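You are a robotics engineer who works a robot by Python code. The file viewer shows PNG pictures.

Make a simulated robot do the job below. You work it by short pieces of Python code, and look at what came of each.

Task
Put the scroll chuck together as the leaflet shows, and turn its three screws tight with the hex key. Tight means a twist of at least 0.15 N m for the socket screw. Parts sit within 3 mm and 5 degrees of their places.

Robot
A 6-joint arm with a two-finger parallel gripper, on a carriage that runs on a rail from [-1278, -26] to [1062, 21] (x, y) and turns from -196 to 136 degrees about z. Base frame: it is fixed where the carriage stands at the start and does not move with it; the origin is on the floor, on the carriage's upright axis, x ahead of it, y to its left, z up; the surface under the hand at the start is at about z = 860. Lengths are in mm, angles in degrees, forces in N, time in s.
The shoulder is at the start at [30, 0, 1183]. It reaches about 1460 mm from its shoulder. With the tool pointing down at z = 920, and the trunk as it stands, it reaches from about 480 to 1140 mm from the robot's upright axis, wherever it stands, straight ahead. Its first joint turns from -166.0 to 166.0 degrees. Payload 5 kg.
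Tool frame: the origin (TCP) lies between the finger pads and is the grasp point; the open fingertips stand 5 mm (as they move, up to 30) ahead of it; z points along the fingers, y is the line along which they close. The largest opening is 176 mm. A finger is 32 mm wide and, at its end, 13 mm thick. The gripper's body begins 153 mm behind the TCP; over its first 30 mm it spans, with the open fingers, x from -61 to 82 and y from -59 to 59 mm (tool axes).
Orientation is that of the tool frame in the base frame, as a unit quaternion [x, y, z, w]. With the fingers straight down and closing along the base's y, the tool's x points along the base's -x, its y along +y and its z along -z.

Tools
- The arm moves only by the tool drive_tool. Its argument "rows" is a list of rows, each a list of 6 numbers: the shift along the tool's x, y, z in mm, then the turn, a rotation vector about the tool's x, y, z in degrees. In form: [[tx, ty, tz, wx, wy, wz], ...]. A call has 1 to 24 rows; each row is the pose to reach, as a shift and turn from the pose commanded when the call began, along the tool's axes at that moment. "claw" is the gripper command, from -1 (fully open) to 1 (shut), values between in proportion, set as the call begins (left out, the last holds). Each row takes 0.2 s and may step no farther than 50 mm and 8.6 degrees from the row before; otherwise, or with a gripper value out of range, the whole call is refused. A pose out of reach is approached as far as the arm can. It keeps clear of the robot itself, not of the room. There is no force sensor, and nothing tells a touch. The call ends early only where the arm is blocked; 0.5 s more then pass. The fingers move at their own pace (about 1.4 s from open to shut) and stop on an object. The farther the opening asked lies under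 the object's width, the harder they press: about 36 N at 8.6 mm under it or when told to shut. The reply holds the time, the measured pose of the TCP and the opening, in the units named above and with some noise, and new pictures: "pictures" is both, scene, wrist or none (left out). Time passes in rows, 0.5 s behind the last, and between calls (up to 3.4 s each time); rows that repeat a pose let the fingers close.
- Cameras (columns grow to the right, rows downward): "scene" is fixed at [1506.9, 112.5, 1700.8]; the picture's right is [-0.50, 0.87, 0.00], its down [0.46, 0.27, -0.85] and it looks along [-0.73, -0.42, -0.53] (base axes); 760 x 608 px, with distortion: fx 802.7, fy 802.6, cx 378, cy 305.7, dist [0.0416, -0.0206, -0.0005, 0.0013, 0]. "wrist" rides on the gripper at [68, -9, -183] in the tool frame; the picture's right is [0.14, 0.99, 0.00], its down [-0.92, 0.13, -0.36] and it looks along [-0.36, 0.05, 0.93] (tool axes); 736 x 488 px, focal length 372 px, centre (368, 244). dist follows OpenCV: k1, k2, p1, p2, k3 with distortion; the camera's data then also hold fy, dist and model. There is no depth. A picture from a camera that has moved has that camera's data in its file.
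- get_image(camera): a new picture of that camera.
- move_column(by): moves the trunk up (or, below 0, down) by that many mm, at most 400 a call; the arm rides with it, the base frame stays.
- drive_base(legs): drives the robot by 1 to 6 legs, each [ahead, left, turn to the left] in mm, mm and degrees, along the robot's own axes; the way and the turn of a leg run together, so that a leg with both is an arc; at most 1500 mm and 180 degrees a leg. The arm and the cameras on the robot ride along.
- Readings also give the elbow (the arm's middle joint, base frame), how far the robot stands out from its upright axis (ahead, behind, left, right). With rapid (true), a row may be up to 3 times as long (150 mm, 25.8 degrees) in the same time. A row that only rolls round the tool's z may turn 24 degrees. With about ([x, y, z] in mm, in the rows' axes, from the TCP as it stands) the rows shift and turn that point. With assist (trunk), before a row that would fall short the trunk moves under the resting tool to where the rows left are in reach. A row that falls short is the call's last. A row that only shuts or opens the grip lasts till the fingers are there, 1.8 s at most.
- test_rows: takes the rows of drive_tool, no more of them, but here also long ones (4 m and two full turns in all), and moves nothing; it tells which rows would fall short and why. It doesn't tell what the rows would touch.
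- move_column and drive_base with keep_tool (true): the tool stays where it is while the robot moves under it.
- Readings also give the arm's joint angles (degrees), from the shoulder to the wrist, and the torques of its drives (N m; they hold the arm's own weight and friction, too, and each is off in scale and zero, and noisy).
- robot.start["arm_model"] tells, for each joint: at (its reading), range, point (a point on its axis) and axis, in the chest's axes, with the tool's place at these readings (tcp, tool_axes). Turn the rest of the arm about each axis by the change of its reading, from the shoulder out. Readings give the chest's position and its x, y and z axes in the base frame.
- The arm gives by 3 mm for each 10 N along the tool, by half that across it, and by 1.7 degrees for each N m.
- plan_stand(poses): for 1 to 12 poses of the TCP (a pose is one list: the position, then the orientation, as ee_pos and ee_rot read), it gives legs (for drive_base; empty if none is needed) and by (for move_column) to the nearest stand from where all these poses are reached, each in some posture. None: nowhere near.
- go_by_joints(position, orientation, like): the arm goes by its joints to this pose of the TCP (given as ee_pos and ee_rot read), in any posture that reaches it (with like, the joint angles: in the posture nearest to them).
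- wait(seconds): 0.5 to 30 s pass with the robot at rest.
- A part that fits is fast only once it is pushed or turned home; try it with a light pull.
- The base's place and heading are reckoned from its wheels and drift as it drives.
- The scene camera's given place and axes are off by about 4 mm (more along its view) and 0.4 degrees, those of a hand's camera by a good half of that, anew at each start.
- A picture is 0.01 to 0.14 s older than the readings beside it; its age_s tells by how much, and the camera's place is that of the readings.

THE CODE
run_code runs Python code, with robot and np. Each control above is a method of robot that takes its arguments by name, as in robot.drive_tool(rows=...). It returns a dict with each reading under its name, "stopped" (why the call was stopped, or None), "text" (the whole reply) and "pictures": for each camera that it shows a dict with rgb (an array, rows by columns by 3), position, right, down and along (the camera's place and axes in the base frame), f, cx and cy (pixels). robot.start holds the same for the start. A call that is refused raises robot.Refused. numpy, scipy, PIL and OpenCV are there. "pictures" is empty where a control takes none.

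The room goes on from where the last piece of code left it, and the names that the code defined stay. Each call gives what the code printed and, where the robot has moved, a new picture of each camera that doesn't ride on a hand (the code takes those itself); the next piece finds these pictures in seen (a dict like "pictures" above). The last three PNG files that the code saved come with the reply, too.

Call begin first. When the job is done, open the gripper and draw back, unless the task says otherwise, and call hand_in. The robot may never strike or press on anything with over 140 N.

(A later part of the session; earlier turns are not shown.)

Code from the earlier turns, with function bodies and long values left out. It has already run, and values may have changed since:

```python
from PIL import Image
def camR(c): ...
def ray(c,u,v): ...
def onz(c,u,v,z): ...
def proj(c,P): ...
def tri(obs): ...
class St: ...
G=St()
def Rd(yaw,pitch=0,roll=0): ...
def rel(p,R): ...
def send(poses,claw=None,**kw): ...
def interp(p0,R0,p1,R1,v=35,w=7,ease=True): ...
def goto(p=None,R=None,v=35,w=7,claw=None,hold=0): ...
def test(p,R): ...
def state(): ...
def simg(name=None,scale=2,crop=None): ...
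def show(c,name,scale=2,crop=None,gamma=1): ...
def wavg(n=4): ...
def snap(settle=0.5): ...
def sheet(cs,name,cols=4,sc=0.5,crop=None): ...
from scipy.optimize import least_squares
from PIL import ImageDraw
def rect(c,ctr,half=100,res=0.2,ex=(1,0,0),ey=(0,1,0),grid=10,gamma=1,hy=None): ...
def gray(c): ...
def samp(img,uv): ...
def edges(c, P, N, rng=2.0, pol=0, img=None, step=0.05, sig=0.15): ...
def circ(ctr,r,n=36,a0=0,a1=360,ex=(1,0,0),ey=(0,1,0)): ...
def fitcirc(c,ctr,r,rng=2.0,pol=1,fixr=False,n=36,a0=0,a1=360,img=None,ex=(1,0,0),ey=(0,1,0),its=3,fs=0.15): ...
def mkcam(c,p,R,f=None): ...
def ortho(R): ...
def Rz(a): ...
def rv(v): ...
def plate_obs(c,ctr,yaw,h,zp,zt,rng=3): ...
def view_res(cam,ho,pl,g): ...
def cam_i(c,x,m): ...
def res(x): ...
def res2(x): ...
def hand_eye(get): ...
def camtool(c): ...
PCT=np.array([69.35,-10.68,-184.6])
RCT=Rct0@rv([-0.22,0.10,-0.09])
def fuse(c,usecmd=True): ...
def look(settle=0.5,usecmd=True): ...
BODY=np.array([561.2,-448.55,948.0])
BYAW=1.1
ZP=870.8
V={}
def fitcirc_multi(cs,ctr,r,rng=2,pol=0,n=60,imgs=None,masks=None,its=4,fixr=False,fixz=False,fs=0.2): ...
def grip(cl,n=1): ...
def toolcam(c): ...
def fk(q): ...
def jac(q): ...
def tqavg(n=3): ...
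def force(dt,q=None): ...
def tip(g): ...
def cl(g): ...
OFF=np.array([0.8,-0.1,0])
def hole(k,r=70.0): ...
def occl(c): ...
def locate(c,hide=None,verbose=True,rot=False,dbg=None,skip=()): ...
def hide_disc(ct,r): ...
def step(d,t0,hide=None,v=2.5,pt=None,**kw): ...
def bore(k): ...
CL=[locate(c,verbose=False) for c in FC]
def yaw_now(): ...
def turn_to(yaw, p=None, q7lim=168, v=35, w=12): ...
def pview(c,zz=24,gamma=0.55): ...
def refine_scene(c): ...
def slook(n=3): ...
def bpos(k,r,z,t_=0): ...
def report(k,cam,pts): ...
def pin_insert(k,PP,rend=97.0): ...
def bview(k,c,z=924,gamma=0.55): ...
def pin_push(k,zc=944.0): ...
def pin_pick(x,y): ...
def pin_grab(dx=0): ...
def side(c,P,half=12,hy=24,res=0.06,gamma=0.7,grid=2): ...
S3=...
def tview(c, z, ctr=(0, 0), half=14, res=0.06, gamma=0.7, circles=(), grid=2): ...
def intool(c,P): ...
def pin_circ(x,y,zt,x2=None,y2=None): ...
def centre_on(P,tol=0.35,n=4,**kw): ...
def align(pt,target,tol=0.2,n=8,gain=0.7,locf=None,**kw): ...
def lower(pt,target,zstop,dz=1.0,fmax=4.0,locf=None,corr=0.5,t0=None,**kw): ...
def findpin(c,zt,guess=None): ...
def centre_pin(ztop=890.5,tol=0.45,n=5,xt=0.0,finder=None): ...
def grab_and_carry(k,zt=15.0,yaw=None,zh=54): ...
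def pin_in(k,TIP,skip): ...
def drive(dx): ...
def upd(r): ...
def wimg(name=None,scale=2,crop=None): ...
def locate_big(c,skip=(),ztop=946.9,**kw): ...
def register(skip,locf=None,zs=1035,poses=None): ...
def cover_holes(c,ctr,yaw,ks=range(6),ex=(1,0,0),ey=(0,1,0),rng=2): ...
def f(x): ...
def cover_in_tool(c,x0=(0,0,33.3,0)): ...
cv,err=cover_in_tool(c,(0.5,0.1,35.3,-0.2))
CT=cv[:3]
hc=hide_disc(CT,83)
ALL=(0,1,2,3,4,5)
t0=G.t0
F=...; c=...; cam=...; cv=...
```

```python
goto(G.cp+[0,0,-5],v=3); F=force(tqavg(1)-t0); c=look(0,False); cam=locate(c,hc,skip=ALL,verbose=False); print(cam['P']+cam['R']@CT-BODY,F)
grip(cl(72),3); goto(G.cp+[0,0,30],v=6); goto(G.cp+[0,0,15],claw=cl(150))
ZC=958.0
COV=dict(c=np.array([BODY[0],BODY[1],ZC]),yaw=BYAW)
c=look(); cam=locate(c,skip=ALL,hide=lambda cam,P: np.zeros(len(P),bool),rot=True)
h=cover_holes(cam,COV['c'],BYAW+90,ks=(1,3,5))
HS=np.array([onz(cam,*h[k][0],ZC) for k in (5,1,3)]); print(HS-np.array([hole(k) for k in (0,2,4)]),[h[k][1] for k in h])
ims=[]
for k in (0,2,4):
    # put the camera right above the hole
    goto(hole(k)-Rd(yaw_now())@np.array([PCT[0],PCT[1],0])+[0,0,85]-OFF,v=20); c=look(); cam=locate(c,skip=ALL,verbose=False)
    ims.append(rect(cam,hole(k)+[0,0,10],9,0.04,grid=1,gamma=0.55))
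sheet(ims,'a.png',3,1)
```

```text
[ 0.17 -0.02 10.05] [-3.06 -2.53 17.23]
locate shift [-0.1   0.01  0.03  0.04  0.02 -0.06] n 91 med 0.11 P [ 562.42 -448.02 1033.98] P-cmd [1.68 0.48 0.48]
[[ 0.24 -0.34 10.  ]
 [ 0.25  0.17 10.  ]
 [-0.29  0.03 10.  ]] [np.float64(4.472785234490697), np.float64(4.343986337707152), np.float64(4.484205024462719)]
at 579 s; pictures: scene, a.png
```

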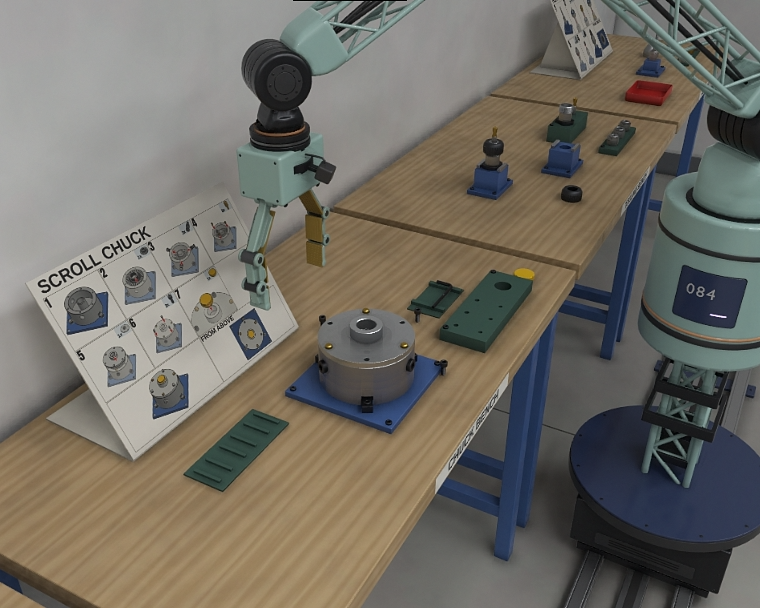

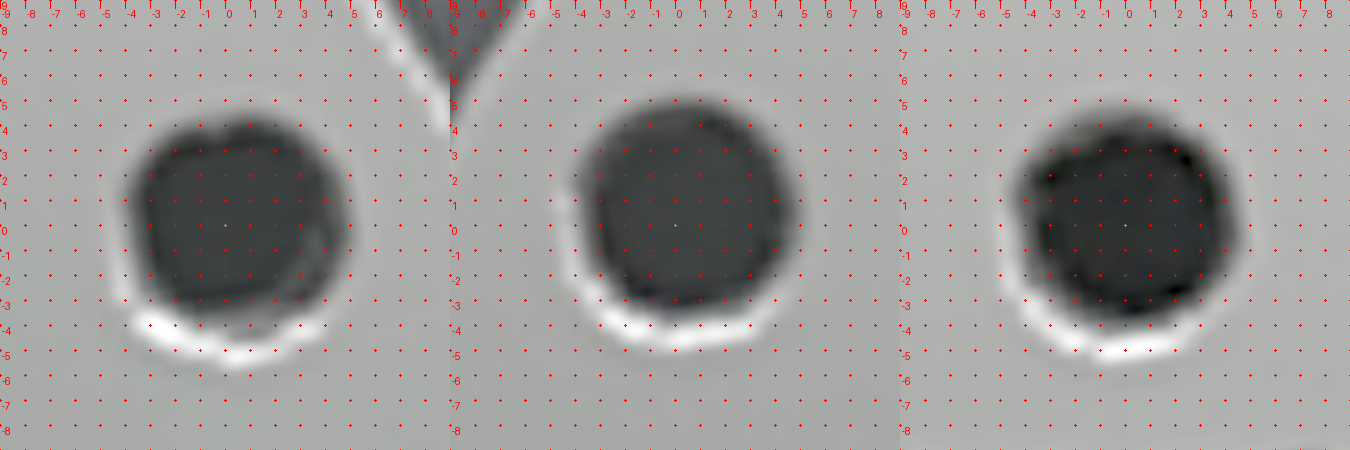

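```python
HSD={0:HS[0],2:HS[1],4:HS[2]}; CC=HS.mean(0); print(CC-BODY)
FILLED=set()
def locate2(c,hide=None,verbose=True,rot=False,dbg=None,skip=(),rng0=2.0):
    m=occl(c); cam=c; x=np.zeros(6); R0=camR(c); p0=c['position']
    br=c['rgb'][...,2].astype(float)-c['rgb'][...,0]; g=gray(c)
    def vis(cam,P):
        u=proj(cam,P); ok=(u[:,0]>5)&(u[:,0]<730)&(u[:,1]>5)&(u[:,1]<420+0.12*u[:,0]*0.7)
        ui=np.clip(u.round().astype(int),0,[735,487]); ok&=m[ui[:,1],ui[:,0]]==0
        if hide is not None: ok&=~hide(cam,P)
        return ok
    for it,rng in enumerate([rng0,1.2,0.8,0.8]):
        ob=[]
        for k in (0,2,4):
            if k in skip or k in FILLED: continue
            P,N=circ(HSD[k],4.42,20); ok=vis(cam,P)
            if ok.sum()<14: continue
            t,sg,u=edges(cam,P[ok],N[ok],rng,1,g); w=np.clip(sg/40,0,1)*(sg>12)/0.2
            ob.append((P[ok],N[ok],u,w))
        for k in range(4):
            Rk=Rz(BYAW+90*k); n=Rk[:,0]; tt=Rk[:,1]; pc=np.array([BODY[0],BODY[1],ZP]); cp=cam['position']
            if (cp-pc)@n>97: continue
            P=np.array([pc+n*99.93+tt*s_ for s_ in np.linspace(-95,95,58)])
            Q=cp+(P-cp)*((ZC-cp[2])/(ZP-cp[2])); ok=(np.hypot(*(Q-BODY)[:,:2].T)>85)&vis(cam,P)
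            Q=cp+(P-cp)*((915-cp[2])/(ZP-cp[2])); ok&=(np.hypot(*(Q-BODY)[:,:2].T)>85)
            if ok.sum()<3: continue
            N=np.tile(n,(ok.sum(),1)); t,sg,u=edges(cam,P[ok],N,rng+0.5,-1,br,sig=0.3)
            ob.append((P[ok],N,u,(sg>18)/0.4))
        P,N,u,w=[np.concatenate([o[i] for o in ob]) for i in range(4)]
        dc=np.c_[(u[:,0]-c['cx'])/c['f'],(u[:,1]-c['cy'])/c['f'],np.ones(len(u))]
        def f(x):
            R=rv(x[3:])@R0; p=p0+R0[:,2]*200+x[:3]-R[:,2]*200
            d=dc@R.T; Q=p+d*((P[:,2]-p[2])/d[:,2])[:,None]
            return np.r_[w*((Q-P)*N).sum(1),x[:3]/np.array([1.5,1.5,0.8]),x[3:]/np.array([0.03,0.03,0.1])/(3 if rot else 1)]
        o=least_squares(f,x,loss='cauchy'); x=o.x
        R=rv(x[3:])@R0; cam=mkcam(c,p0+R0[:,2]*200+x[:3]-R[:,2]*200,R)
    cam['R']=R@RCT.T; cam['P']=cam['position']-cam['R']@PCT
    if verbose: print('locate shift',x,'n',(w>0).sum(),'med',np.median(np.abs(o.fun[:-6][w>0])).round(2),'P',cam['P'],'P-cmd',cam['P']-c['cp'])
    if dbg:
        im=Image.fromarray(c['rgb']).resize((1472,976),Image.BICUBIC); d=ImageDraw.Draw(im)
        for uu,ww in zip(u,w):
            if ww>0: d.ellipse([uu[0]*2,uu[1]*2,uu[0]*2+1.5,uu[1]*2+1.5],fill=(255,0,0))
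        im.save(dbg)
    return cam
S1,e=tri([(V['k1'],523,385),(V['k3'],520,457),(CL[13],495,86)]); print(S1,e)
S2,e=tri([(V['k1'],440,230),(V['k2'],442,275),(V['k3'],444,331),(V['k4'],450,408)]); print(S2,e)
goto([500,-580,1030],claw=cl(28)); goto([S1[0],S1[1],1000]); goto([S1[0]-.8,S1[1],935],v=15); c=look()
sheet([tview(c,c['P'][2]-889,gamma=0.5)],'a.png',1,1.5)
```

```text
[ 0.07 -0.04 10.  ]
[ 462.22 -599.56  887.38] [array([ 1.3, -1. ]), array([-0.4, -1. ]), array([ 1.6, -2.1])]
[ 352.23 -459.72  886.86] [array([1.2, 0.5]), array([ 0.4, -0.1]), array([-0.3, -0.9]), array([-1.1,  0.4])]
at 583 s; pictures: scene, a.png
```

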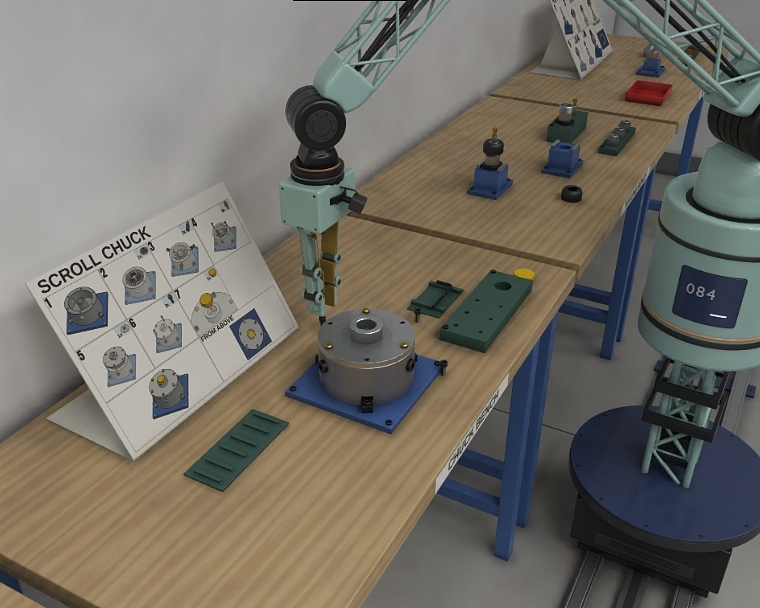

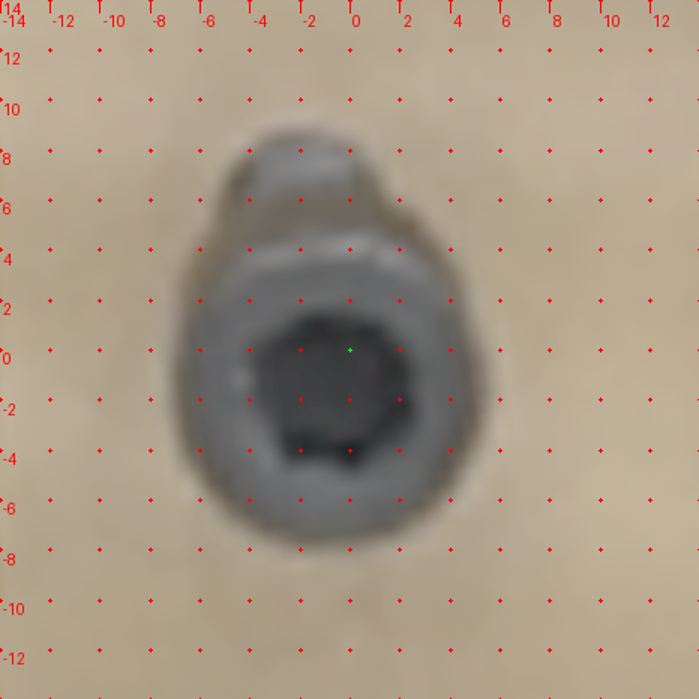

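```python
def findscrew(c,zt,guess=None):
    tc=toolcam(c); bl=c['rgb'][...,0].astype(float)
    if guess is None:
        best=None; P,N=circ([0,0,0],1,24,80,280)
        for x in np.arange(-8,8.1,0.5):
            for y in np.arange(-6.5,6.6,0.5):
                C=np.array([x,y,zt+.7]); sc=np.percentile(samp(bl,proj(tc,C+N*7.4))-samp(bl,proj(tc,C+N*5.4)),30)
                if best is None or sc>best[0]: best=(sc,x,y)
        guess=best[1:]
    ct,r,e=fitcirc(tc,[guess[0],guess[1],zt+.7],6.3,1.2,1,fixr=True,n=40,a0=80,a1=280,img=bl)
    return np.array([ct[0],ct[1],zt]),e
def scr_circ(x,y,zt,x2=None,y2=None):
    x2=x if x2 is None else x2; y2=y if y2 is None else y2
    f=lambda h:(x+(x2-x)*h/28,y+(y2-y)*h/28,zt+h)
    return [f(0)+(3.2,),f(.7)+(6.3,),f(8)+(6.3,),f(27.3)+(3.8,)]
c,p=centre_pin(888.8,tol=1.0,finder=findscrew); a=tview(c,p[2],circles=scr_circ(*p),gamma=0.5)
goto([G.cp[0],G.cp[1],907],v=8); c,p=centre_pin(888.8,finder=findscrew); state()
sheet([a,tview(c,p[2],circles=scr_circ(*p),gamma=0.5),tview(c,p[2],gamma=0.5)],'a.png',3,1)
```

```text
in tool [-2.06 -0.83 46.65] 0.04
in tool [-0.72 -0.41 46.75] 0.04
in tool [-0.76 -0.09 19.76] 0.04
p [ 462.47 -601.26  909.54] dp [1.85 0.38 2.54] dR [-0.08  0.08 -0.05] gap 28.1 q [43.4 49.8  0.  89.2  0.  40.8 45.7] tq [  0.57 -86.24   1.21 -16.98  -0.41   0.03  -0.07] t 586.9
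at 587 s; pictures: scene, a.png
```

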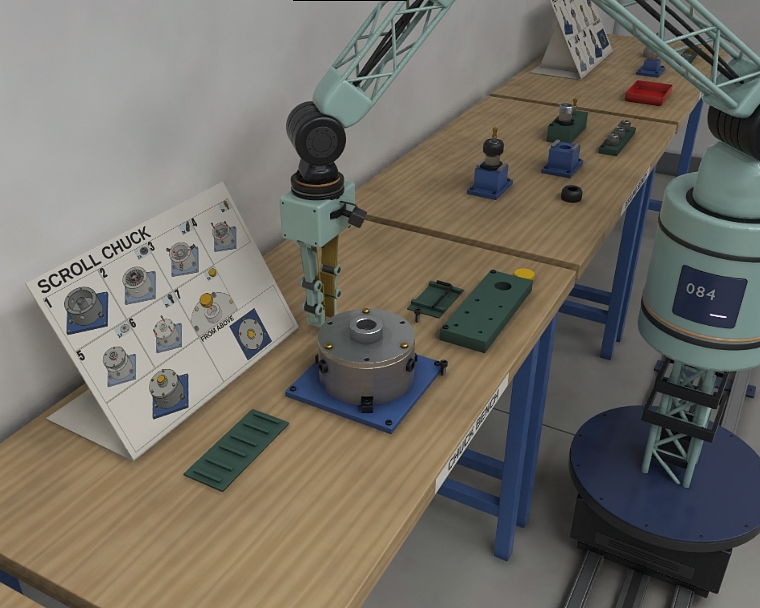

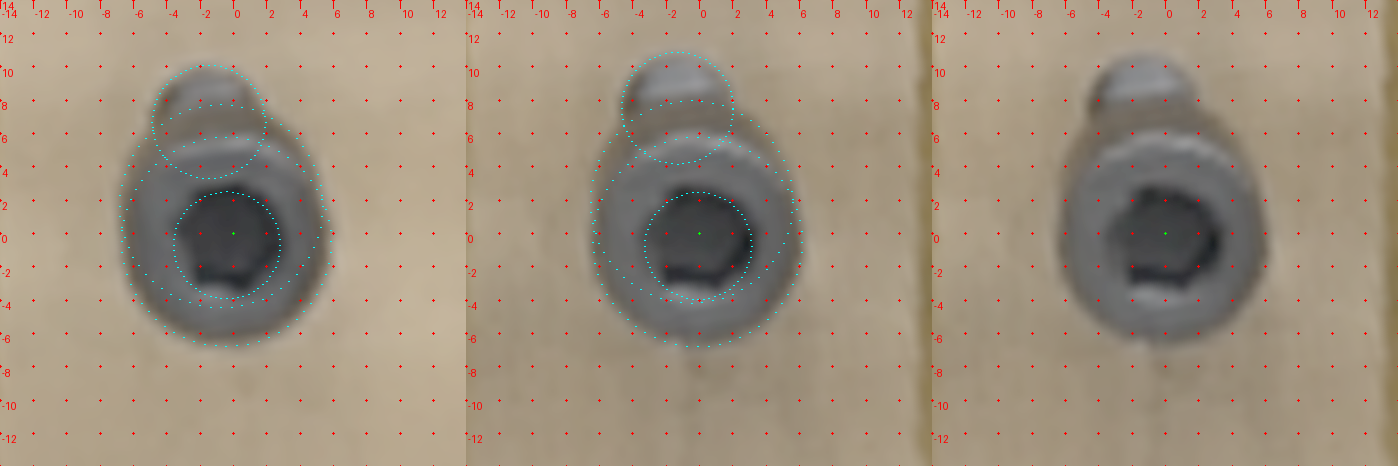

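```python
ps=p.copy()
def scr_grab(k,yaw=None):
    grip(cl(17),2); grip(1,3); print('gap',G.gap)
    goto(G.cp+[0,0,15],v=4); c1=look(); goto([G.cp[0],G.cp[1],1045],v=20); c2=look()
    turn_to(yaw if yaw is not None else yaw_now(),HSD[k]+[0,0,87]-OFF,v=25); goto(HSD[k]+[0,0,58]-OFF,v=10); c3=look(); state()
    return c1,c2,c3
cs3=scr_grab(4)
for x in cs3: print(findscrew(x,ps[2],ps[:2]))
p,_=findscrew(cs3[0],ps[2],ps[:2])
sheet([tview(x,ps[2],circles=scr_circ(*p),gamma=0.5) for x in cs3]+[tview(x,ps[2],gamma=0.5) for x in cs3],'a.png',3,1)
cam=locate2(cs3[2],skip=(4,),dbg='b.png')
```

```text
gap 12.6
p [ 563.36 -518.77 1015.44] dp [ 1.91 -0.37 -0.56] dR [-0.08  0.08 -0.05] gap 12.6 q [35.1 45.7  0.  82.5  0.  51.7 54. ] tq [  0.68 -85.79   1.46 -19.92  -0.31  -0.02  -0.14] t 596.9
(array([-0.72, -0.15, 19.76]), np.float64(0.041789908637090464))
(array([-0.7 , -0.08, 19.76]), np.float64(0.03958671028507152))
(array([-0.7 , -0.15, 19.76]), np.float64(0.0444962375393918))
locate shift [ 0.23 -0.23  0.2   0.02 -0.02  0.03] n 90 med 0.31 P [ 563.22 -519.01 1016.14] P-cmd [ 1.76 -0.61  0.14]
at 597 s; pictures: scene, a.png, b.png
```

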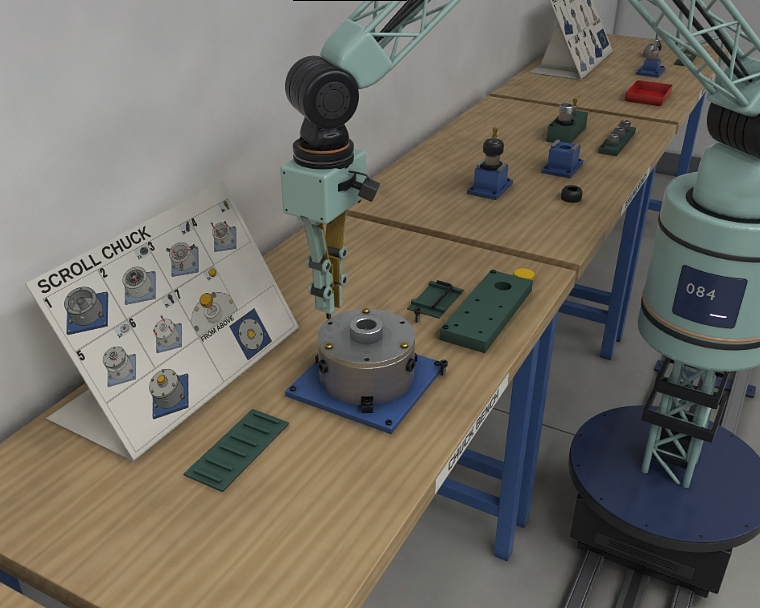

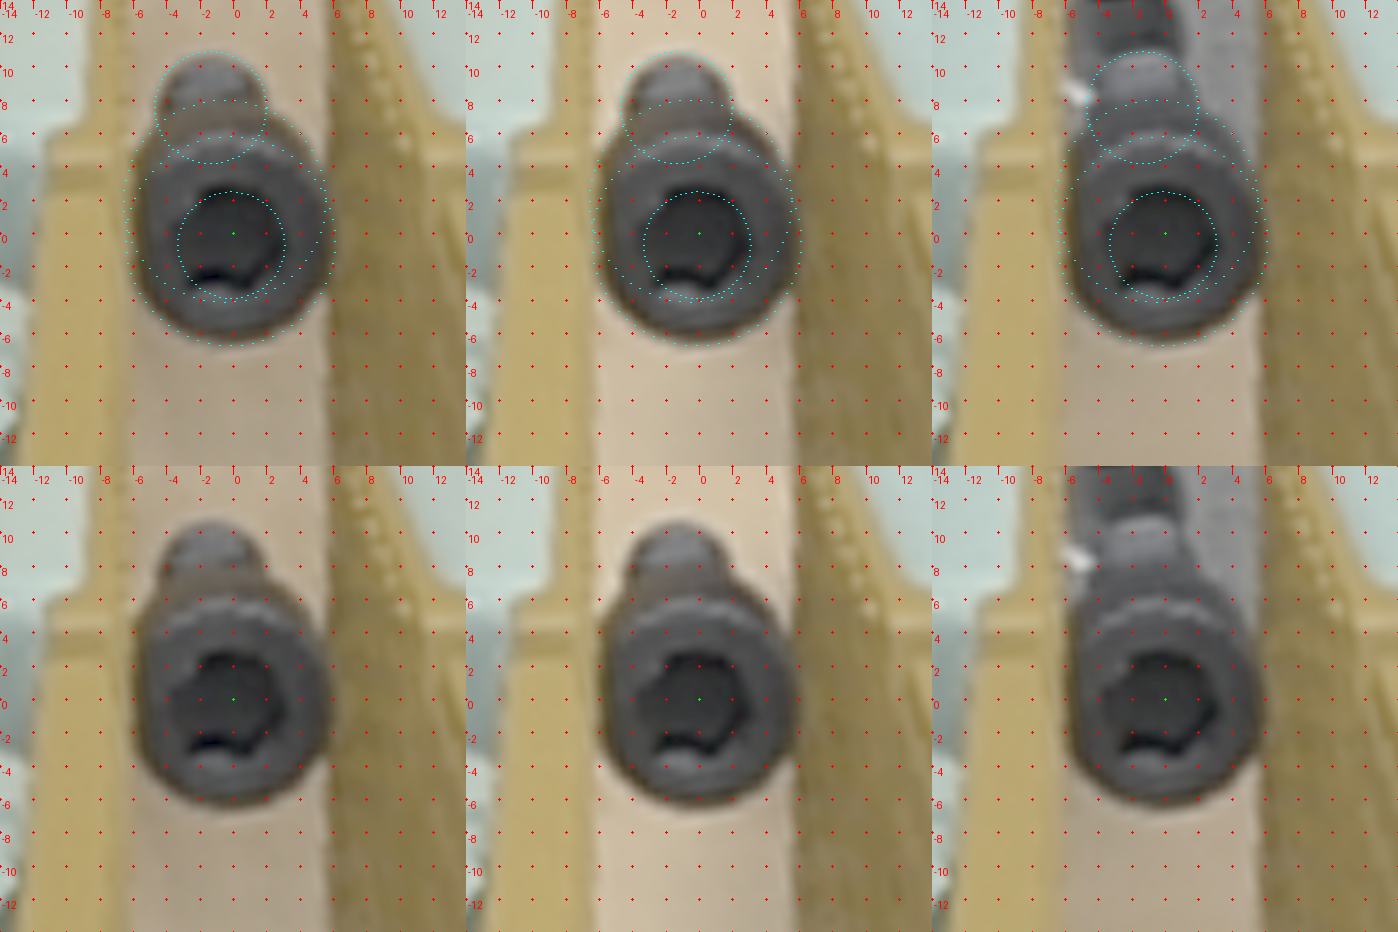

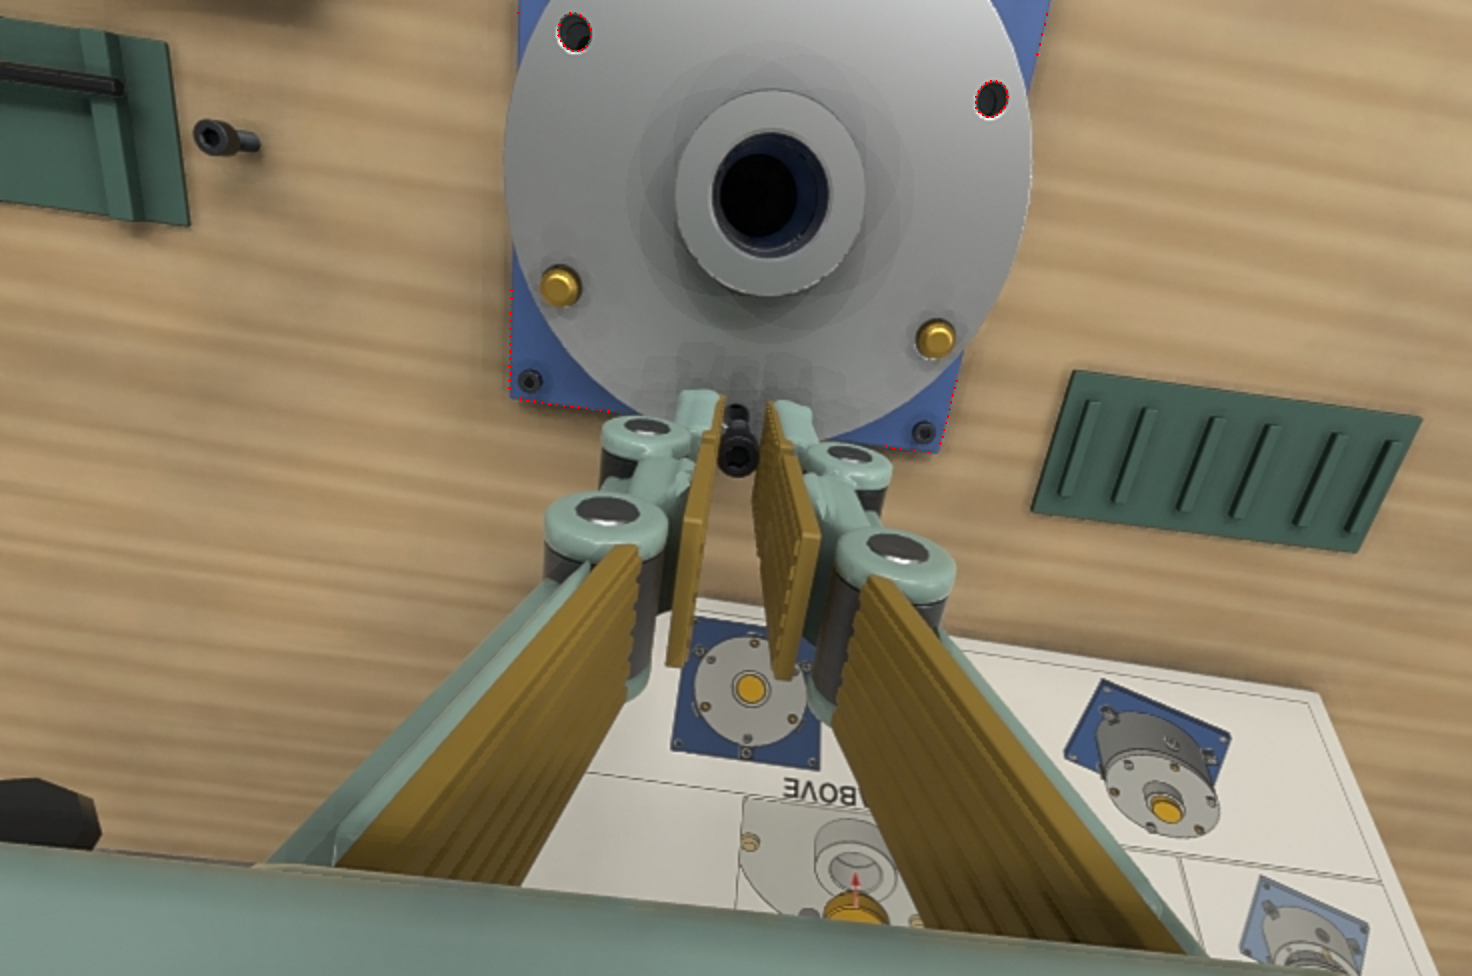

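```python
def scr_in(k,TIP,fmax=5):
    T=np.r_[(HSD[k][:2]+hole(k)[:2])/2,ZC]; kw=dict(locf=locate2,skip=(k,))
    c=look(); cam=locate2(c,skip=(k,)); e=cam['P']+cam['R']@TIP-T; print(e)
    goto(G.cp-e+[0,0,1.8],v=3)
    align(TIP,T,tol=0.5,gain=0.5,**kw)
    e,F=lower(TIP,T,-3,corr=0.3,**kw)
    if e[2]>-3: print('not in'); return e
    e,F=lower(TIP,T,-22,dz=lambda z:2.5 if z>-6 else 1.2,fmax=fmax,corr=0.3,t0=G.t0,**kw)
    return e
STIP=np.array([-0.75,-0.1,47.7])
e=scr_in(4,STIP)
sheet([tview(G.cam,ps[2],gamma=0.5)],'a.png',1,1)
```

```text
locate shift [ 0.22 -0.25  0.22  0.04 -0.02  0.03] n 90 med 0.26 P [ 563.21 -519.03 1016.13] P-cmd [ 1.76 -0.63  0.13]
[ 0.83 -1.33 10.43]
 align e [-0.65  1.23  2.14]
 align e [-0.16  0.32  2.08]
 e [-0.63  1.28  2.05] P-cmd [0.75 1.37 1.38] F [-0.08  0.01  0.67] gap 12.6
 e [-0.09  0.36  0.9 ] P-cmd [1.13 0.8  1.23] F [-0.1  -0.05 -0.41] gap 12.6
 e [-0.96 -0.09 -0.21] P-cmd [0.21 0.48 1.12] F [-0.31 -0.16 -0.03] gap 12.6
 e [-0.96 -0.13 -1.28] P-cmd [-0.07  0.42  1.05] F [ 0.12 -0.16 -0.51] gap 12.6
 e [-0.17  0.2  -2.32] P-cmd [0.37 0.6  1.01] F [ 0.    0.12 -0.05] gap 12.6
 e [ 0.59 -0.82 -3.08] P-cmd [ 1.07 -0.24  1.25] F [ 0.19  0.11 -0.36] gap 12.6
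 e [ 0.33 -0.01 -5.35] P-cmd [1.06 0.29 1.48] F [-0.05  0.18  0.29] gap 12.6
 e [ 0.58 -0.42 -9.02] P-cmd [ 1.4  -0.11  0.31] F [ 0.03 -0.05 -0.14] gap 12.6
 e [  0.48  -0.35 -10.47] P-cmd [ 1.43 -0.12  0.06] F [ 0.01 -0.15 -0.36] gap 12.6
 e [ -0.11   0.6  -11.84] P-cmd [ 1.01  0.66 -0.11] F [-0.17 -0.   -0.06] gap 12.6
 e [ -0.05   0.15 -13.65] P-cmd [ 1.15  0.3  -0.71] F [-1.26  1.08 -2.79] gap 12.6
 e [ -0.05   0.15 -13.65] P-cmd [1.09 0.39 0.48] F [-0.05  0.5  -0.65] gap 12.6
 e [ -0.03   0.11 -13.62] P-cmd [1.04 0.34 1.72] F [1.75 1.57 5.72] gap 12.6
at 615 s; pictures: scene, a.png
```

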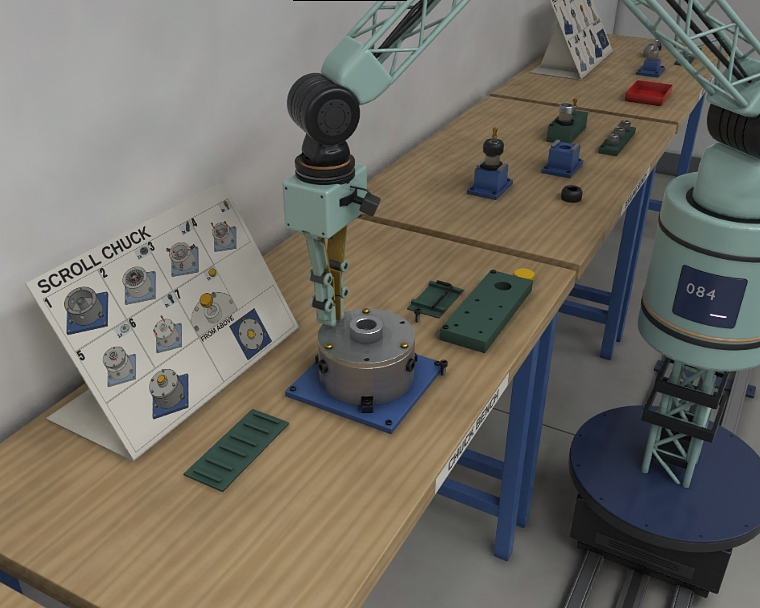

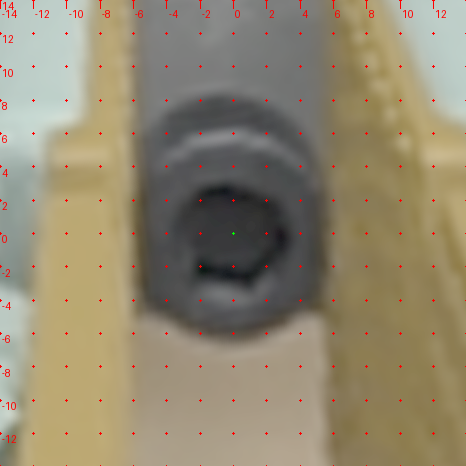

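```python
def twist(ang,pt=(0,0,0),dz=0,w=12,dxy=(0,0)):
    # turn clockwise (seen from above) by ang about the vertical through tool point pt
    pt=np.array(pt,float); A=G.cp+G.cR@pt; R0=G.cR.copy(); w=min(w,8.2)
    n=max(1,int(np.ceil(abs(ang)/w))); wts=np.array([.5]+[1]*(n-1)+[.5]) if n>2 else np.ones(n); ts=np.cumsum(wts)/wts.sum()
    ps=[]
    for t in ts:
        R=Rz(-ang*t)@R0; ps.append((A+np.array([dxy[0],dxy[1],dz])*t-R@pt,R))
    for i in range(0,len(ps),20):
        if not send(ps[i:i+20]): return False
    return True
T4=np.r_[hole(4)[:2],ZC]; t0=G.t0
for i in range(3):
    twist(35,STIP,-0.1); tq=tqavg(2); c=look(0,False); cam=locate2(c,skip=(4,),verbose=False)
    print(yaw_now().round(1),'e',cam['P']+cam['R']@STIP-T4,'P-cmd',cam['P']-G.cp,'F',force(tq-t0),'tq7',tq[6],G.q[6])
sheet([tview(c,ps[2],gamma=0.5)],'a.png',1,1)
```

```text
55.8 e [ -0.07  -0.03 -13.66] P-cmd [1.34 0.28 1.77] F [0.98 0.62 2.75] tq7 -0.055 88.9
20.8 e [ -0.05   0.05 -13.8 ] P-cmd [1.41 0.21 1.73] F [-1.1   2.59  4.79] tq7 -0.15 123.9
-14.2 e [  0.02  -0.24 -14.18] P-cmd [1.21 0.14 1.46] F [0.18 0.24 5.72] tq7 -0.1 159.2
at 622 s; pictures: scene, a.png
```

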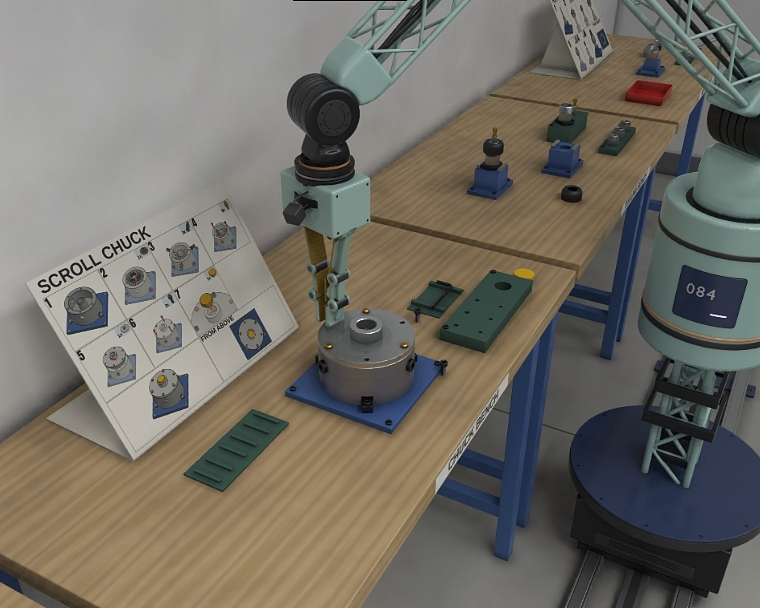

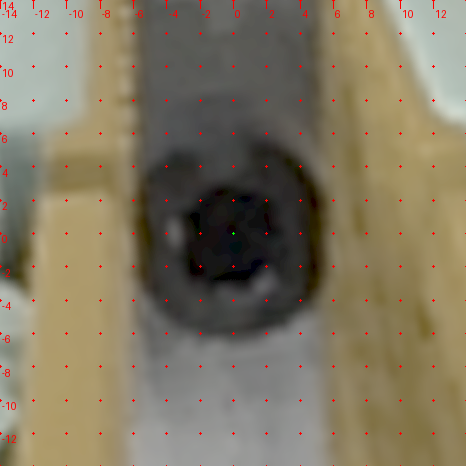

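```python
for dz in (1.5,1.5,-1.5):
    goto(G.cp+[0,0,dz],v=1.5); tq=tqavg(2); c=look(0,False); cam=locate2(c,skip=(4,),verbose=False)
    print('e',cam['P']+cam['R']@STIP-T4,'P-cmd',cam['P']-G.cp,'F',force(tq-t0))
```

```text
e [  0.04  -0.25 -14.2 ] P-cmd [ 1.29  0.14 -0.07] F [ 0.35  0.14 -0.22]
e [  0.    -0.22 -14.15] P-cmd [ 1.24  0.14 -1.52] F [-0.18 -0.13 -6.96]
e [  0.01  -0.2  -14.18] P-cmd [ 1.24  0.13 -0.05] F [-0.38  0.26 -3.91]
at 626 s; pictures: scene
```

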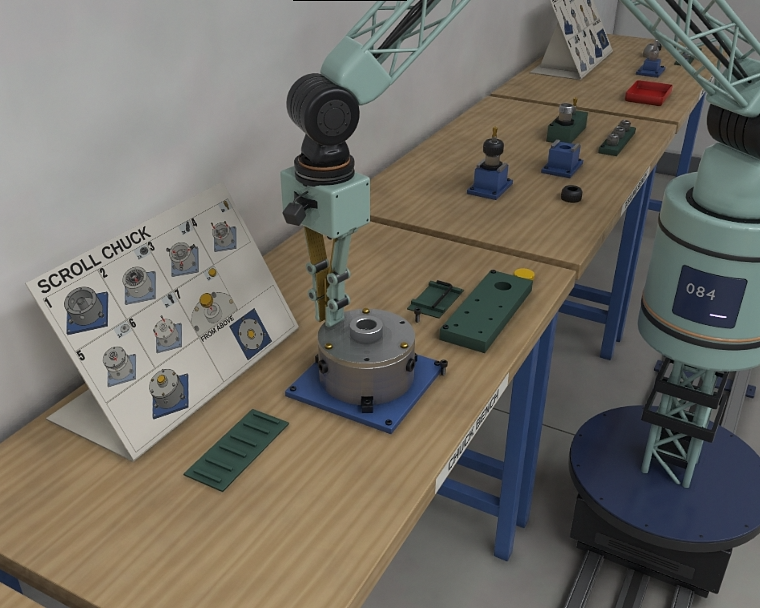

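```python
grip(cl(26),2); goto(G.cp+[0,0,25],v=6); goto(G.cp+[0,0,30],v=15); FILLED.add(4)
turn_to(90,[S2[0],S2[1],1030]); grip(cl(30)); goto([S2[0]-.8,S2[1],935],v=15)
c,p=centre_pin(888.8,tol=1.0,finder=findscrew); a=tview(c,p[2],circles=scr_circ(*p),gamma=0.5); show(c,'b.png',3,(220,110,520,310))
sheet([a],'a.png',1,1)
```

```text
in tool [ 0.65 -1.21 46.97] 0.04
in tool [-0.41 -0.69 46.48] 0.0
at 637 s; pictures: scene, b.png, a.png
```

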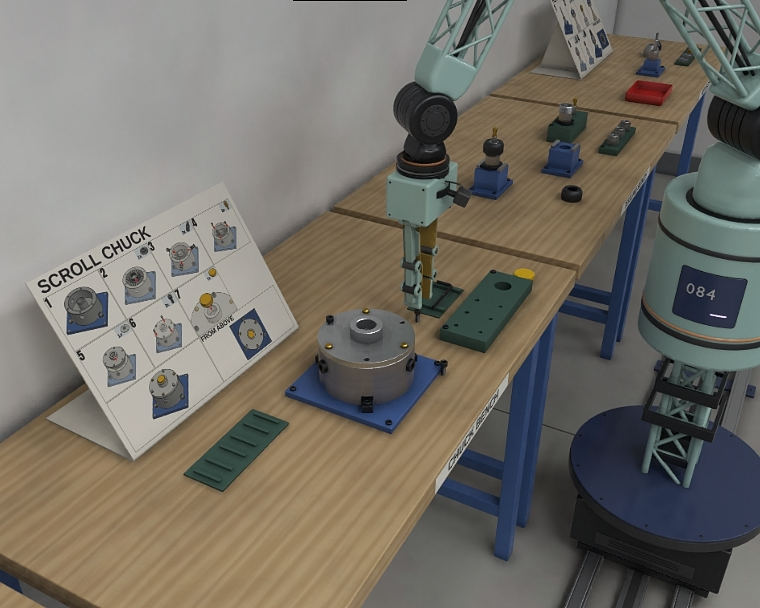

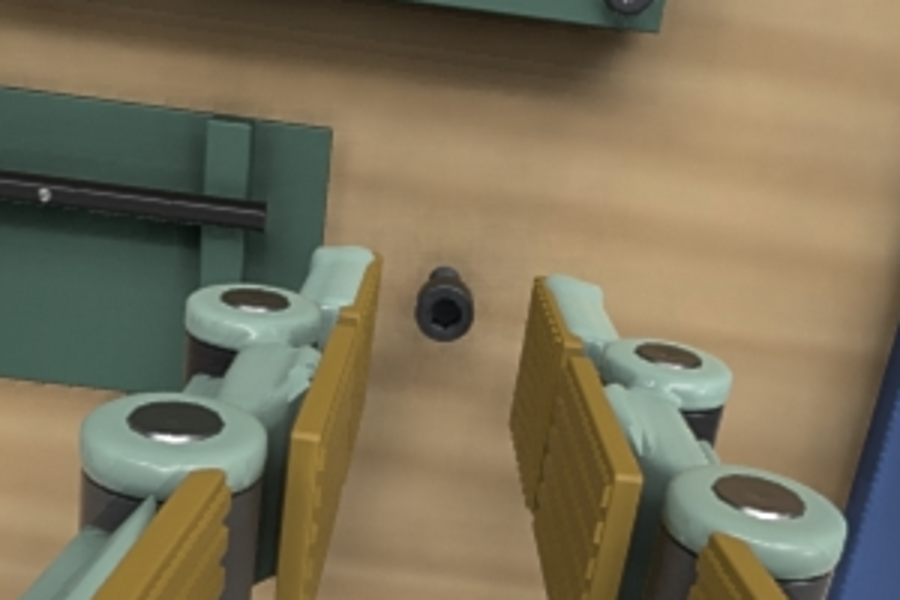

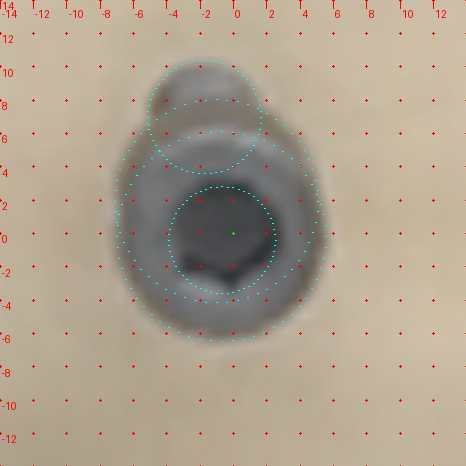

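```python
goto([G.cp[0],G.cp[1],907.7],v=8); c,p=centre_pin(888.8,finder=findscrew); ps=p.copy()
assert abs(p[1])<0.8
cs3=scr_grab(0,150)
for x in cs3: print(findscrew(x,ps[2],ps[:2]))
p,_=findscrew(cs3[0],ps[2],ps[:2])
sheet([tview(x,ps[2],circles=scr_circ(*p),gamma=0.5) for x in cs3],'a.png',3,1)
cam=locate2(cs3[2],skip=(0,),dbg='b.png')
```

```text
in tool [-0.6  -0.81 18.68] 0.04
in tool [-0.05  0.13 18.68] 0.05
gap 12.8
p [ 621.98 -414.14 1013.84] dp [ 1.4  -1.51 -2.16] dR [-0.08  0.14  0.03] gap 12.8 q [27.3 45.4  0.  83.4 -0.1 51.3  2.5] tq [  0.23 -85.58   1.15 -19.59  -0.34  -0.03  -0.07] t 651.2
(array([-0.3 , -0.17, 18.68]), np.float64(0.05070396146311719))
(array([-0.26, -0.11, 18.68]), np.float64(0.03958066058442441))
(array([-0.24, -0.15, 18.68]), np.float64(0.04801811979786352))
locate shift [-0.47 -0.27  0.48  0.03 -0.03 -0.03] n 95 med 0.13 P [ 621.06 -413.39 1015.15] P-cmd [ 0.48 -0.77 -0.85]
at 651 s; pictures: scene, a.png, b.png
```

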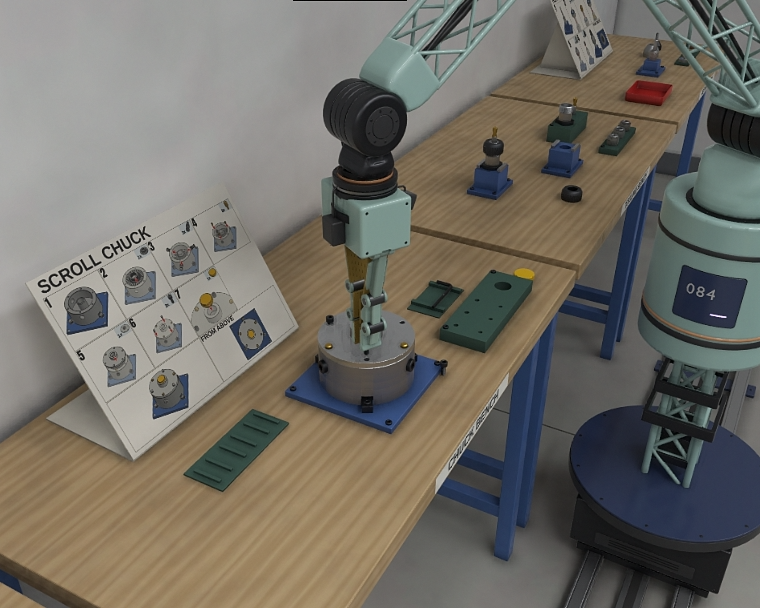

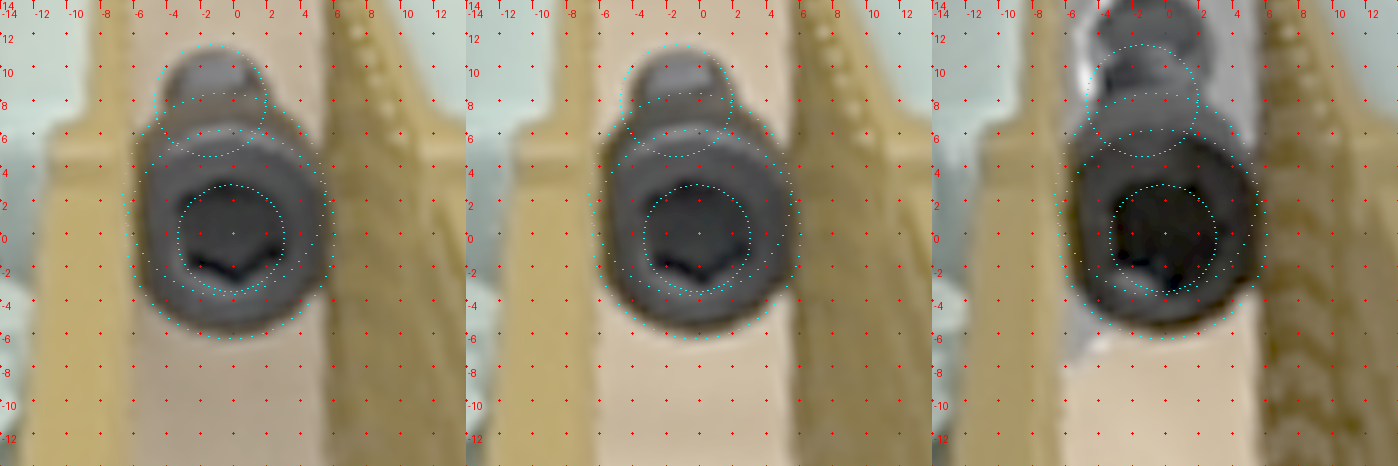

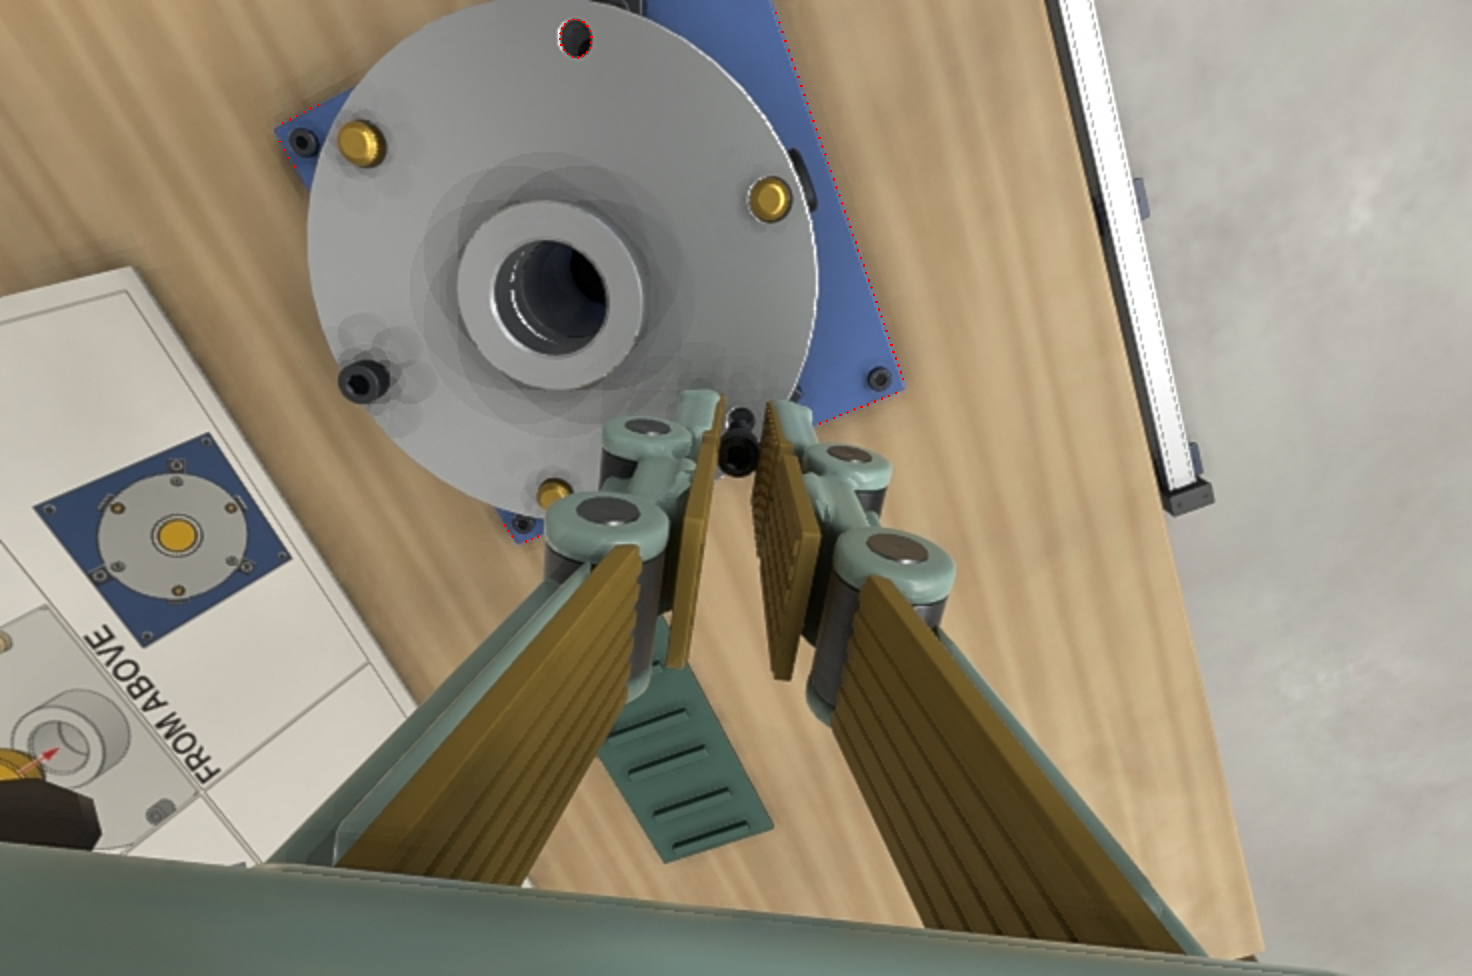

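```python
def scr_start(k,STIP,ang=150):
    T=np.r_[hole(k)[:2],ZC]; t0=G.t0
    twist(ang,STIP,-ang/360*1.25); tq=tqavg(2); c=look(0,False); cam=locate2(c,skip=(k,),verbose=False)
    print(yaw_now().round(1),'e',cam['P']+cam['R']@STIP-T,'P-cmd',cam['P']-G.cp,'F',force(tq-t0),'tq7',tq[6],G.q[6]); up=(cam['P']-G.cp)[2]
    for dz in (up+1.3,-1.3):
        goto(G.cp+[0,0,dz],v=1.5); tq=tqavg(2); c=look(0,False); cam=locate2(c,skip=(k,),verbose=False)
        print('e',cam['P']+cam['R']@STIP-T,'P-cmd',cam['P']-G.cp,'F',force(tq-t0))
    return c
STIP=np.array([-0.3,-0.05,46.7])
e=scr_in(0,STIP)
if e[2]<-12: c=scr_start(0,STIP); sheet([tview(c,ps[2],gamma=0.45)],'a.png',1,1)
```

```text
locate shift [-0.45 -0.31  0.44  0.04 -0.02 -0.04] n 95 med 0.12 P [ 621.07 -413.42 1015.1 ] P-cmd [ 0.5 -0.8 -0.9]
[-0.07 -1.05 10.4 ]
 align e [-0.16  0.44  1.94]
 e [-0.19  0.43  1.93] P-cmd [ 0.21 -0.23  0.23] F [-0.04 -0.   -0.69] gap 12.8
 e [0.07 0.02 0.72] P-cmd [ 0.42 -0.54  0.02] F [ 0.19  0.5  -0.16] gap 12.8
 e [-0.76 -0.57 -0.35] P-cmd [-0.36 -1.14 -0.05] F [-0.15  0.06 -0.01] gap 12.8
 e [ 0.33  0.32 -1.64] P-cmd [ 0.47 -0.32 -0.34] F [ 0.1   0.09 -0.35] gap 12.8
 e [ 0.41  0.94 -3.11] P-cmd [ 0.66  0.43 -0.81] F [-0.34 -0.53 -0.14] gap 12.8
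 e [-0.41  0.39 -4.5 ] P-cmd [-0.03  0.06  0.3 ] F [-0.2   0.3   0.08] gap 12.8
 e [-0.17 -0.49 -7.58] P-cmd [-0.03 -0.66 -0.29] F [ 0.04 -0.13 -0.1 ] gap 12.8
 e [  0.96   0.04 -10.01] P-cmd [ 1.13 -0.29 -1.51] F [ 0.27  0.22 -0.71] gap 12.8
 e [-0.14 -0.47 -9.67] P-cmd [ 0.27 -0.75  0.03] F [-0.07  0.35  0.46] gap 12.8
 e [ -0.66   0.36 -10.74] P-cmd [-0.32 -0.08  0.16] F [0.1  0.12 0.3 ] gap 12.8
 e [  0.43  -0.54 -12.51] P-cmd [ 0.79 -0.84 -0.41] F [-0.09  0.22 -0.26] gap 12.8
 e [  0.03  -0.23 -13.58] P-cmd [ 0.42 -0.73 -0.28] F [-0.14  0.77 -0.59] gap 12.8
 e [ -0.12  -0.11 -14.27] P-cmd [ 0.38 -0.78  0.23] F [-2.46  0.21  0.06] gap 12.8
 e [ -0.12  -0.12 -14.3 ] P-cmd [ 0.35 -0.8   1.4 ] F [-2.66 -0.99  2.19] gap 12.8
 e [ -0.13  -0.14 -14.27] P-cmd [ 0.28 -0.83  2.63] F [-2.69 -0.84  3.9 ] gap 12.8
 e [  0.02   0.04 -14.41] P-cmd [ 0.32 -0.49  3.69] F [-1.93 -2.6   7.32] gap 12.8
-0.0 e [ -0.42  -0.27 -15.57] P-cmd [-0.18 -0.42  3.05] F [-3.48 -0.97  6.71] tq7 -0.16 153.1
e [ -0.39  -0.26 -15.53] P-cmd [-0.14 -0.49 -1.26] F [-1.5   1.63 -3.11]
e [ -0.39  -0.26 -15.54] P-cmd [-0.22 -0.45  0.03] F [-0.35  0.27 -0.54]
at 678 s; pictures: scene, a.png
```

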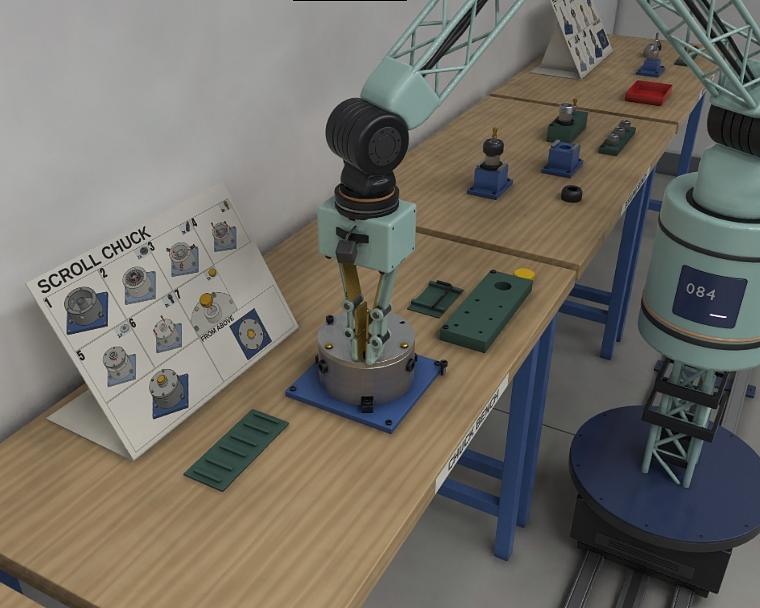

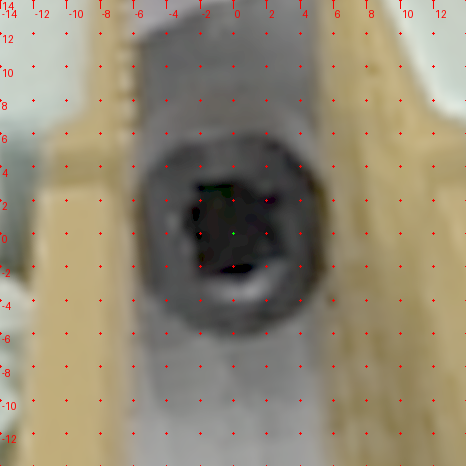

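```python
grip(cl(26),2); goto(G.cp+[0,0,25],v=6); goto(G.cp+[0,0,30],v=15); FILLED.add(0)
turn_to(90,[S3[0],S3[1],1040]); grip(cl(30)); goto([S3[0]-.8,S3[1],935],v=15)
c,p=centre_pin(888.8,tol=1.0,finder=findscrew); a=tview(c,p[2],circles=scr_circ(*p),gamma=0.5); show(c,'b.png',3,(220,110,520,310))
sheet([a],'a.png',1,1)
```

```text
in tool [ 2.56 -1.52 45.57] 0.22
in tool [-0.47  0.44 45.07] 0.16
at 689 s; pictures: scene, b.png, a.png
```

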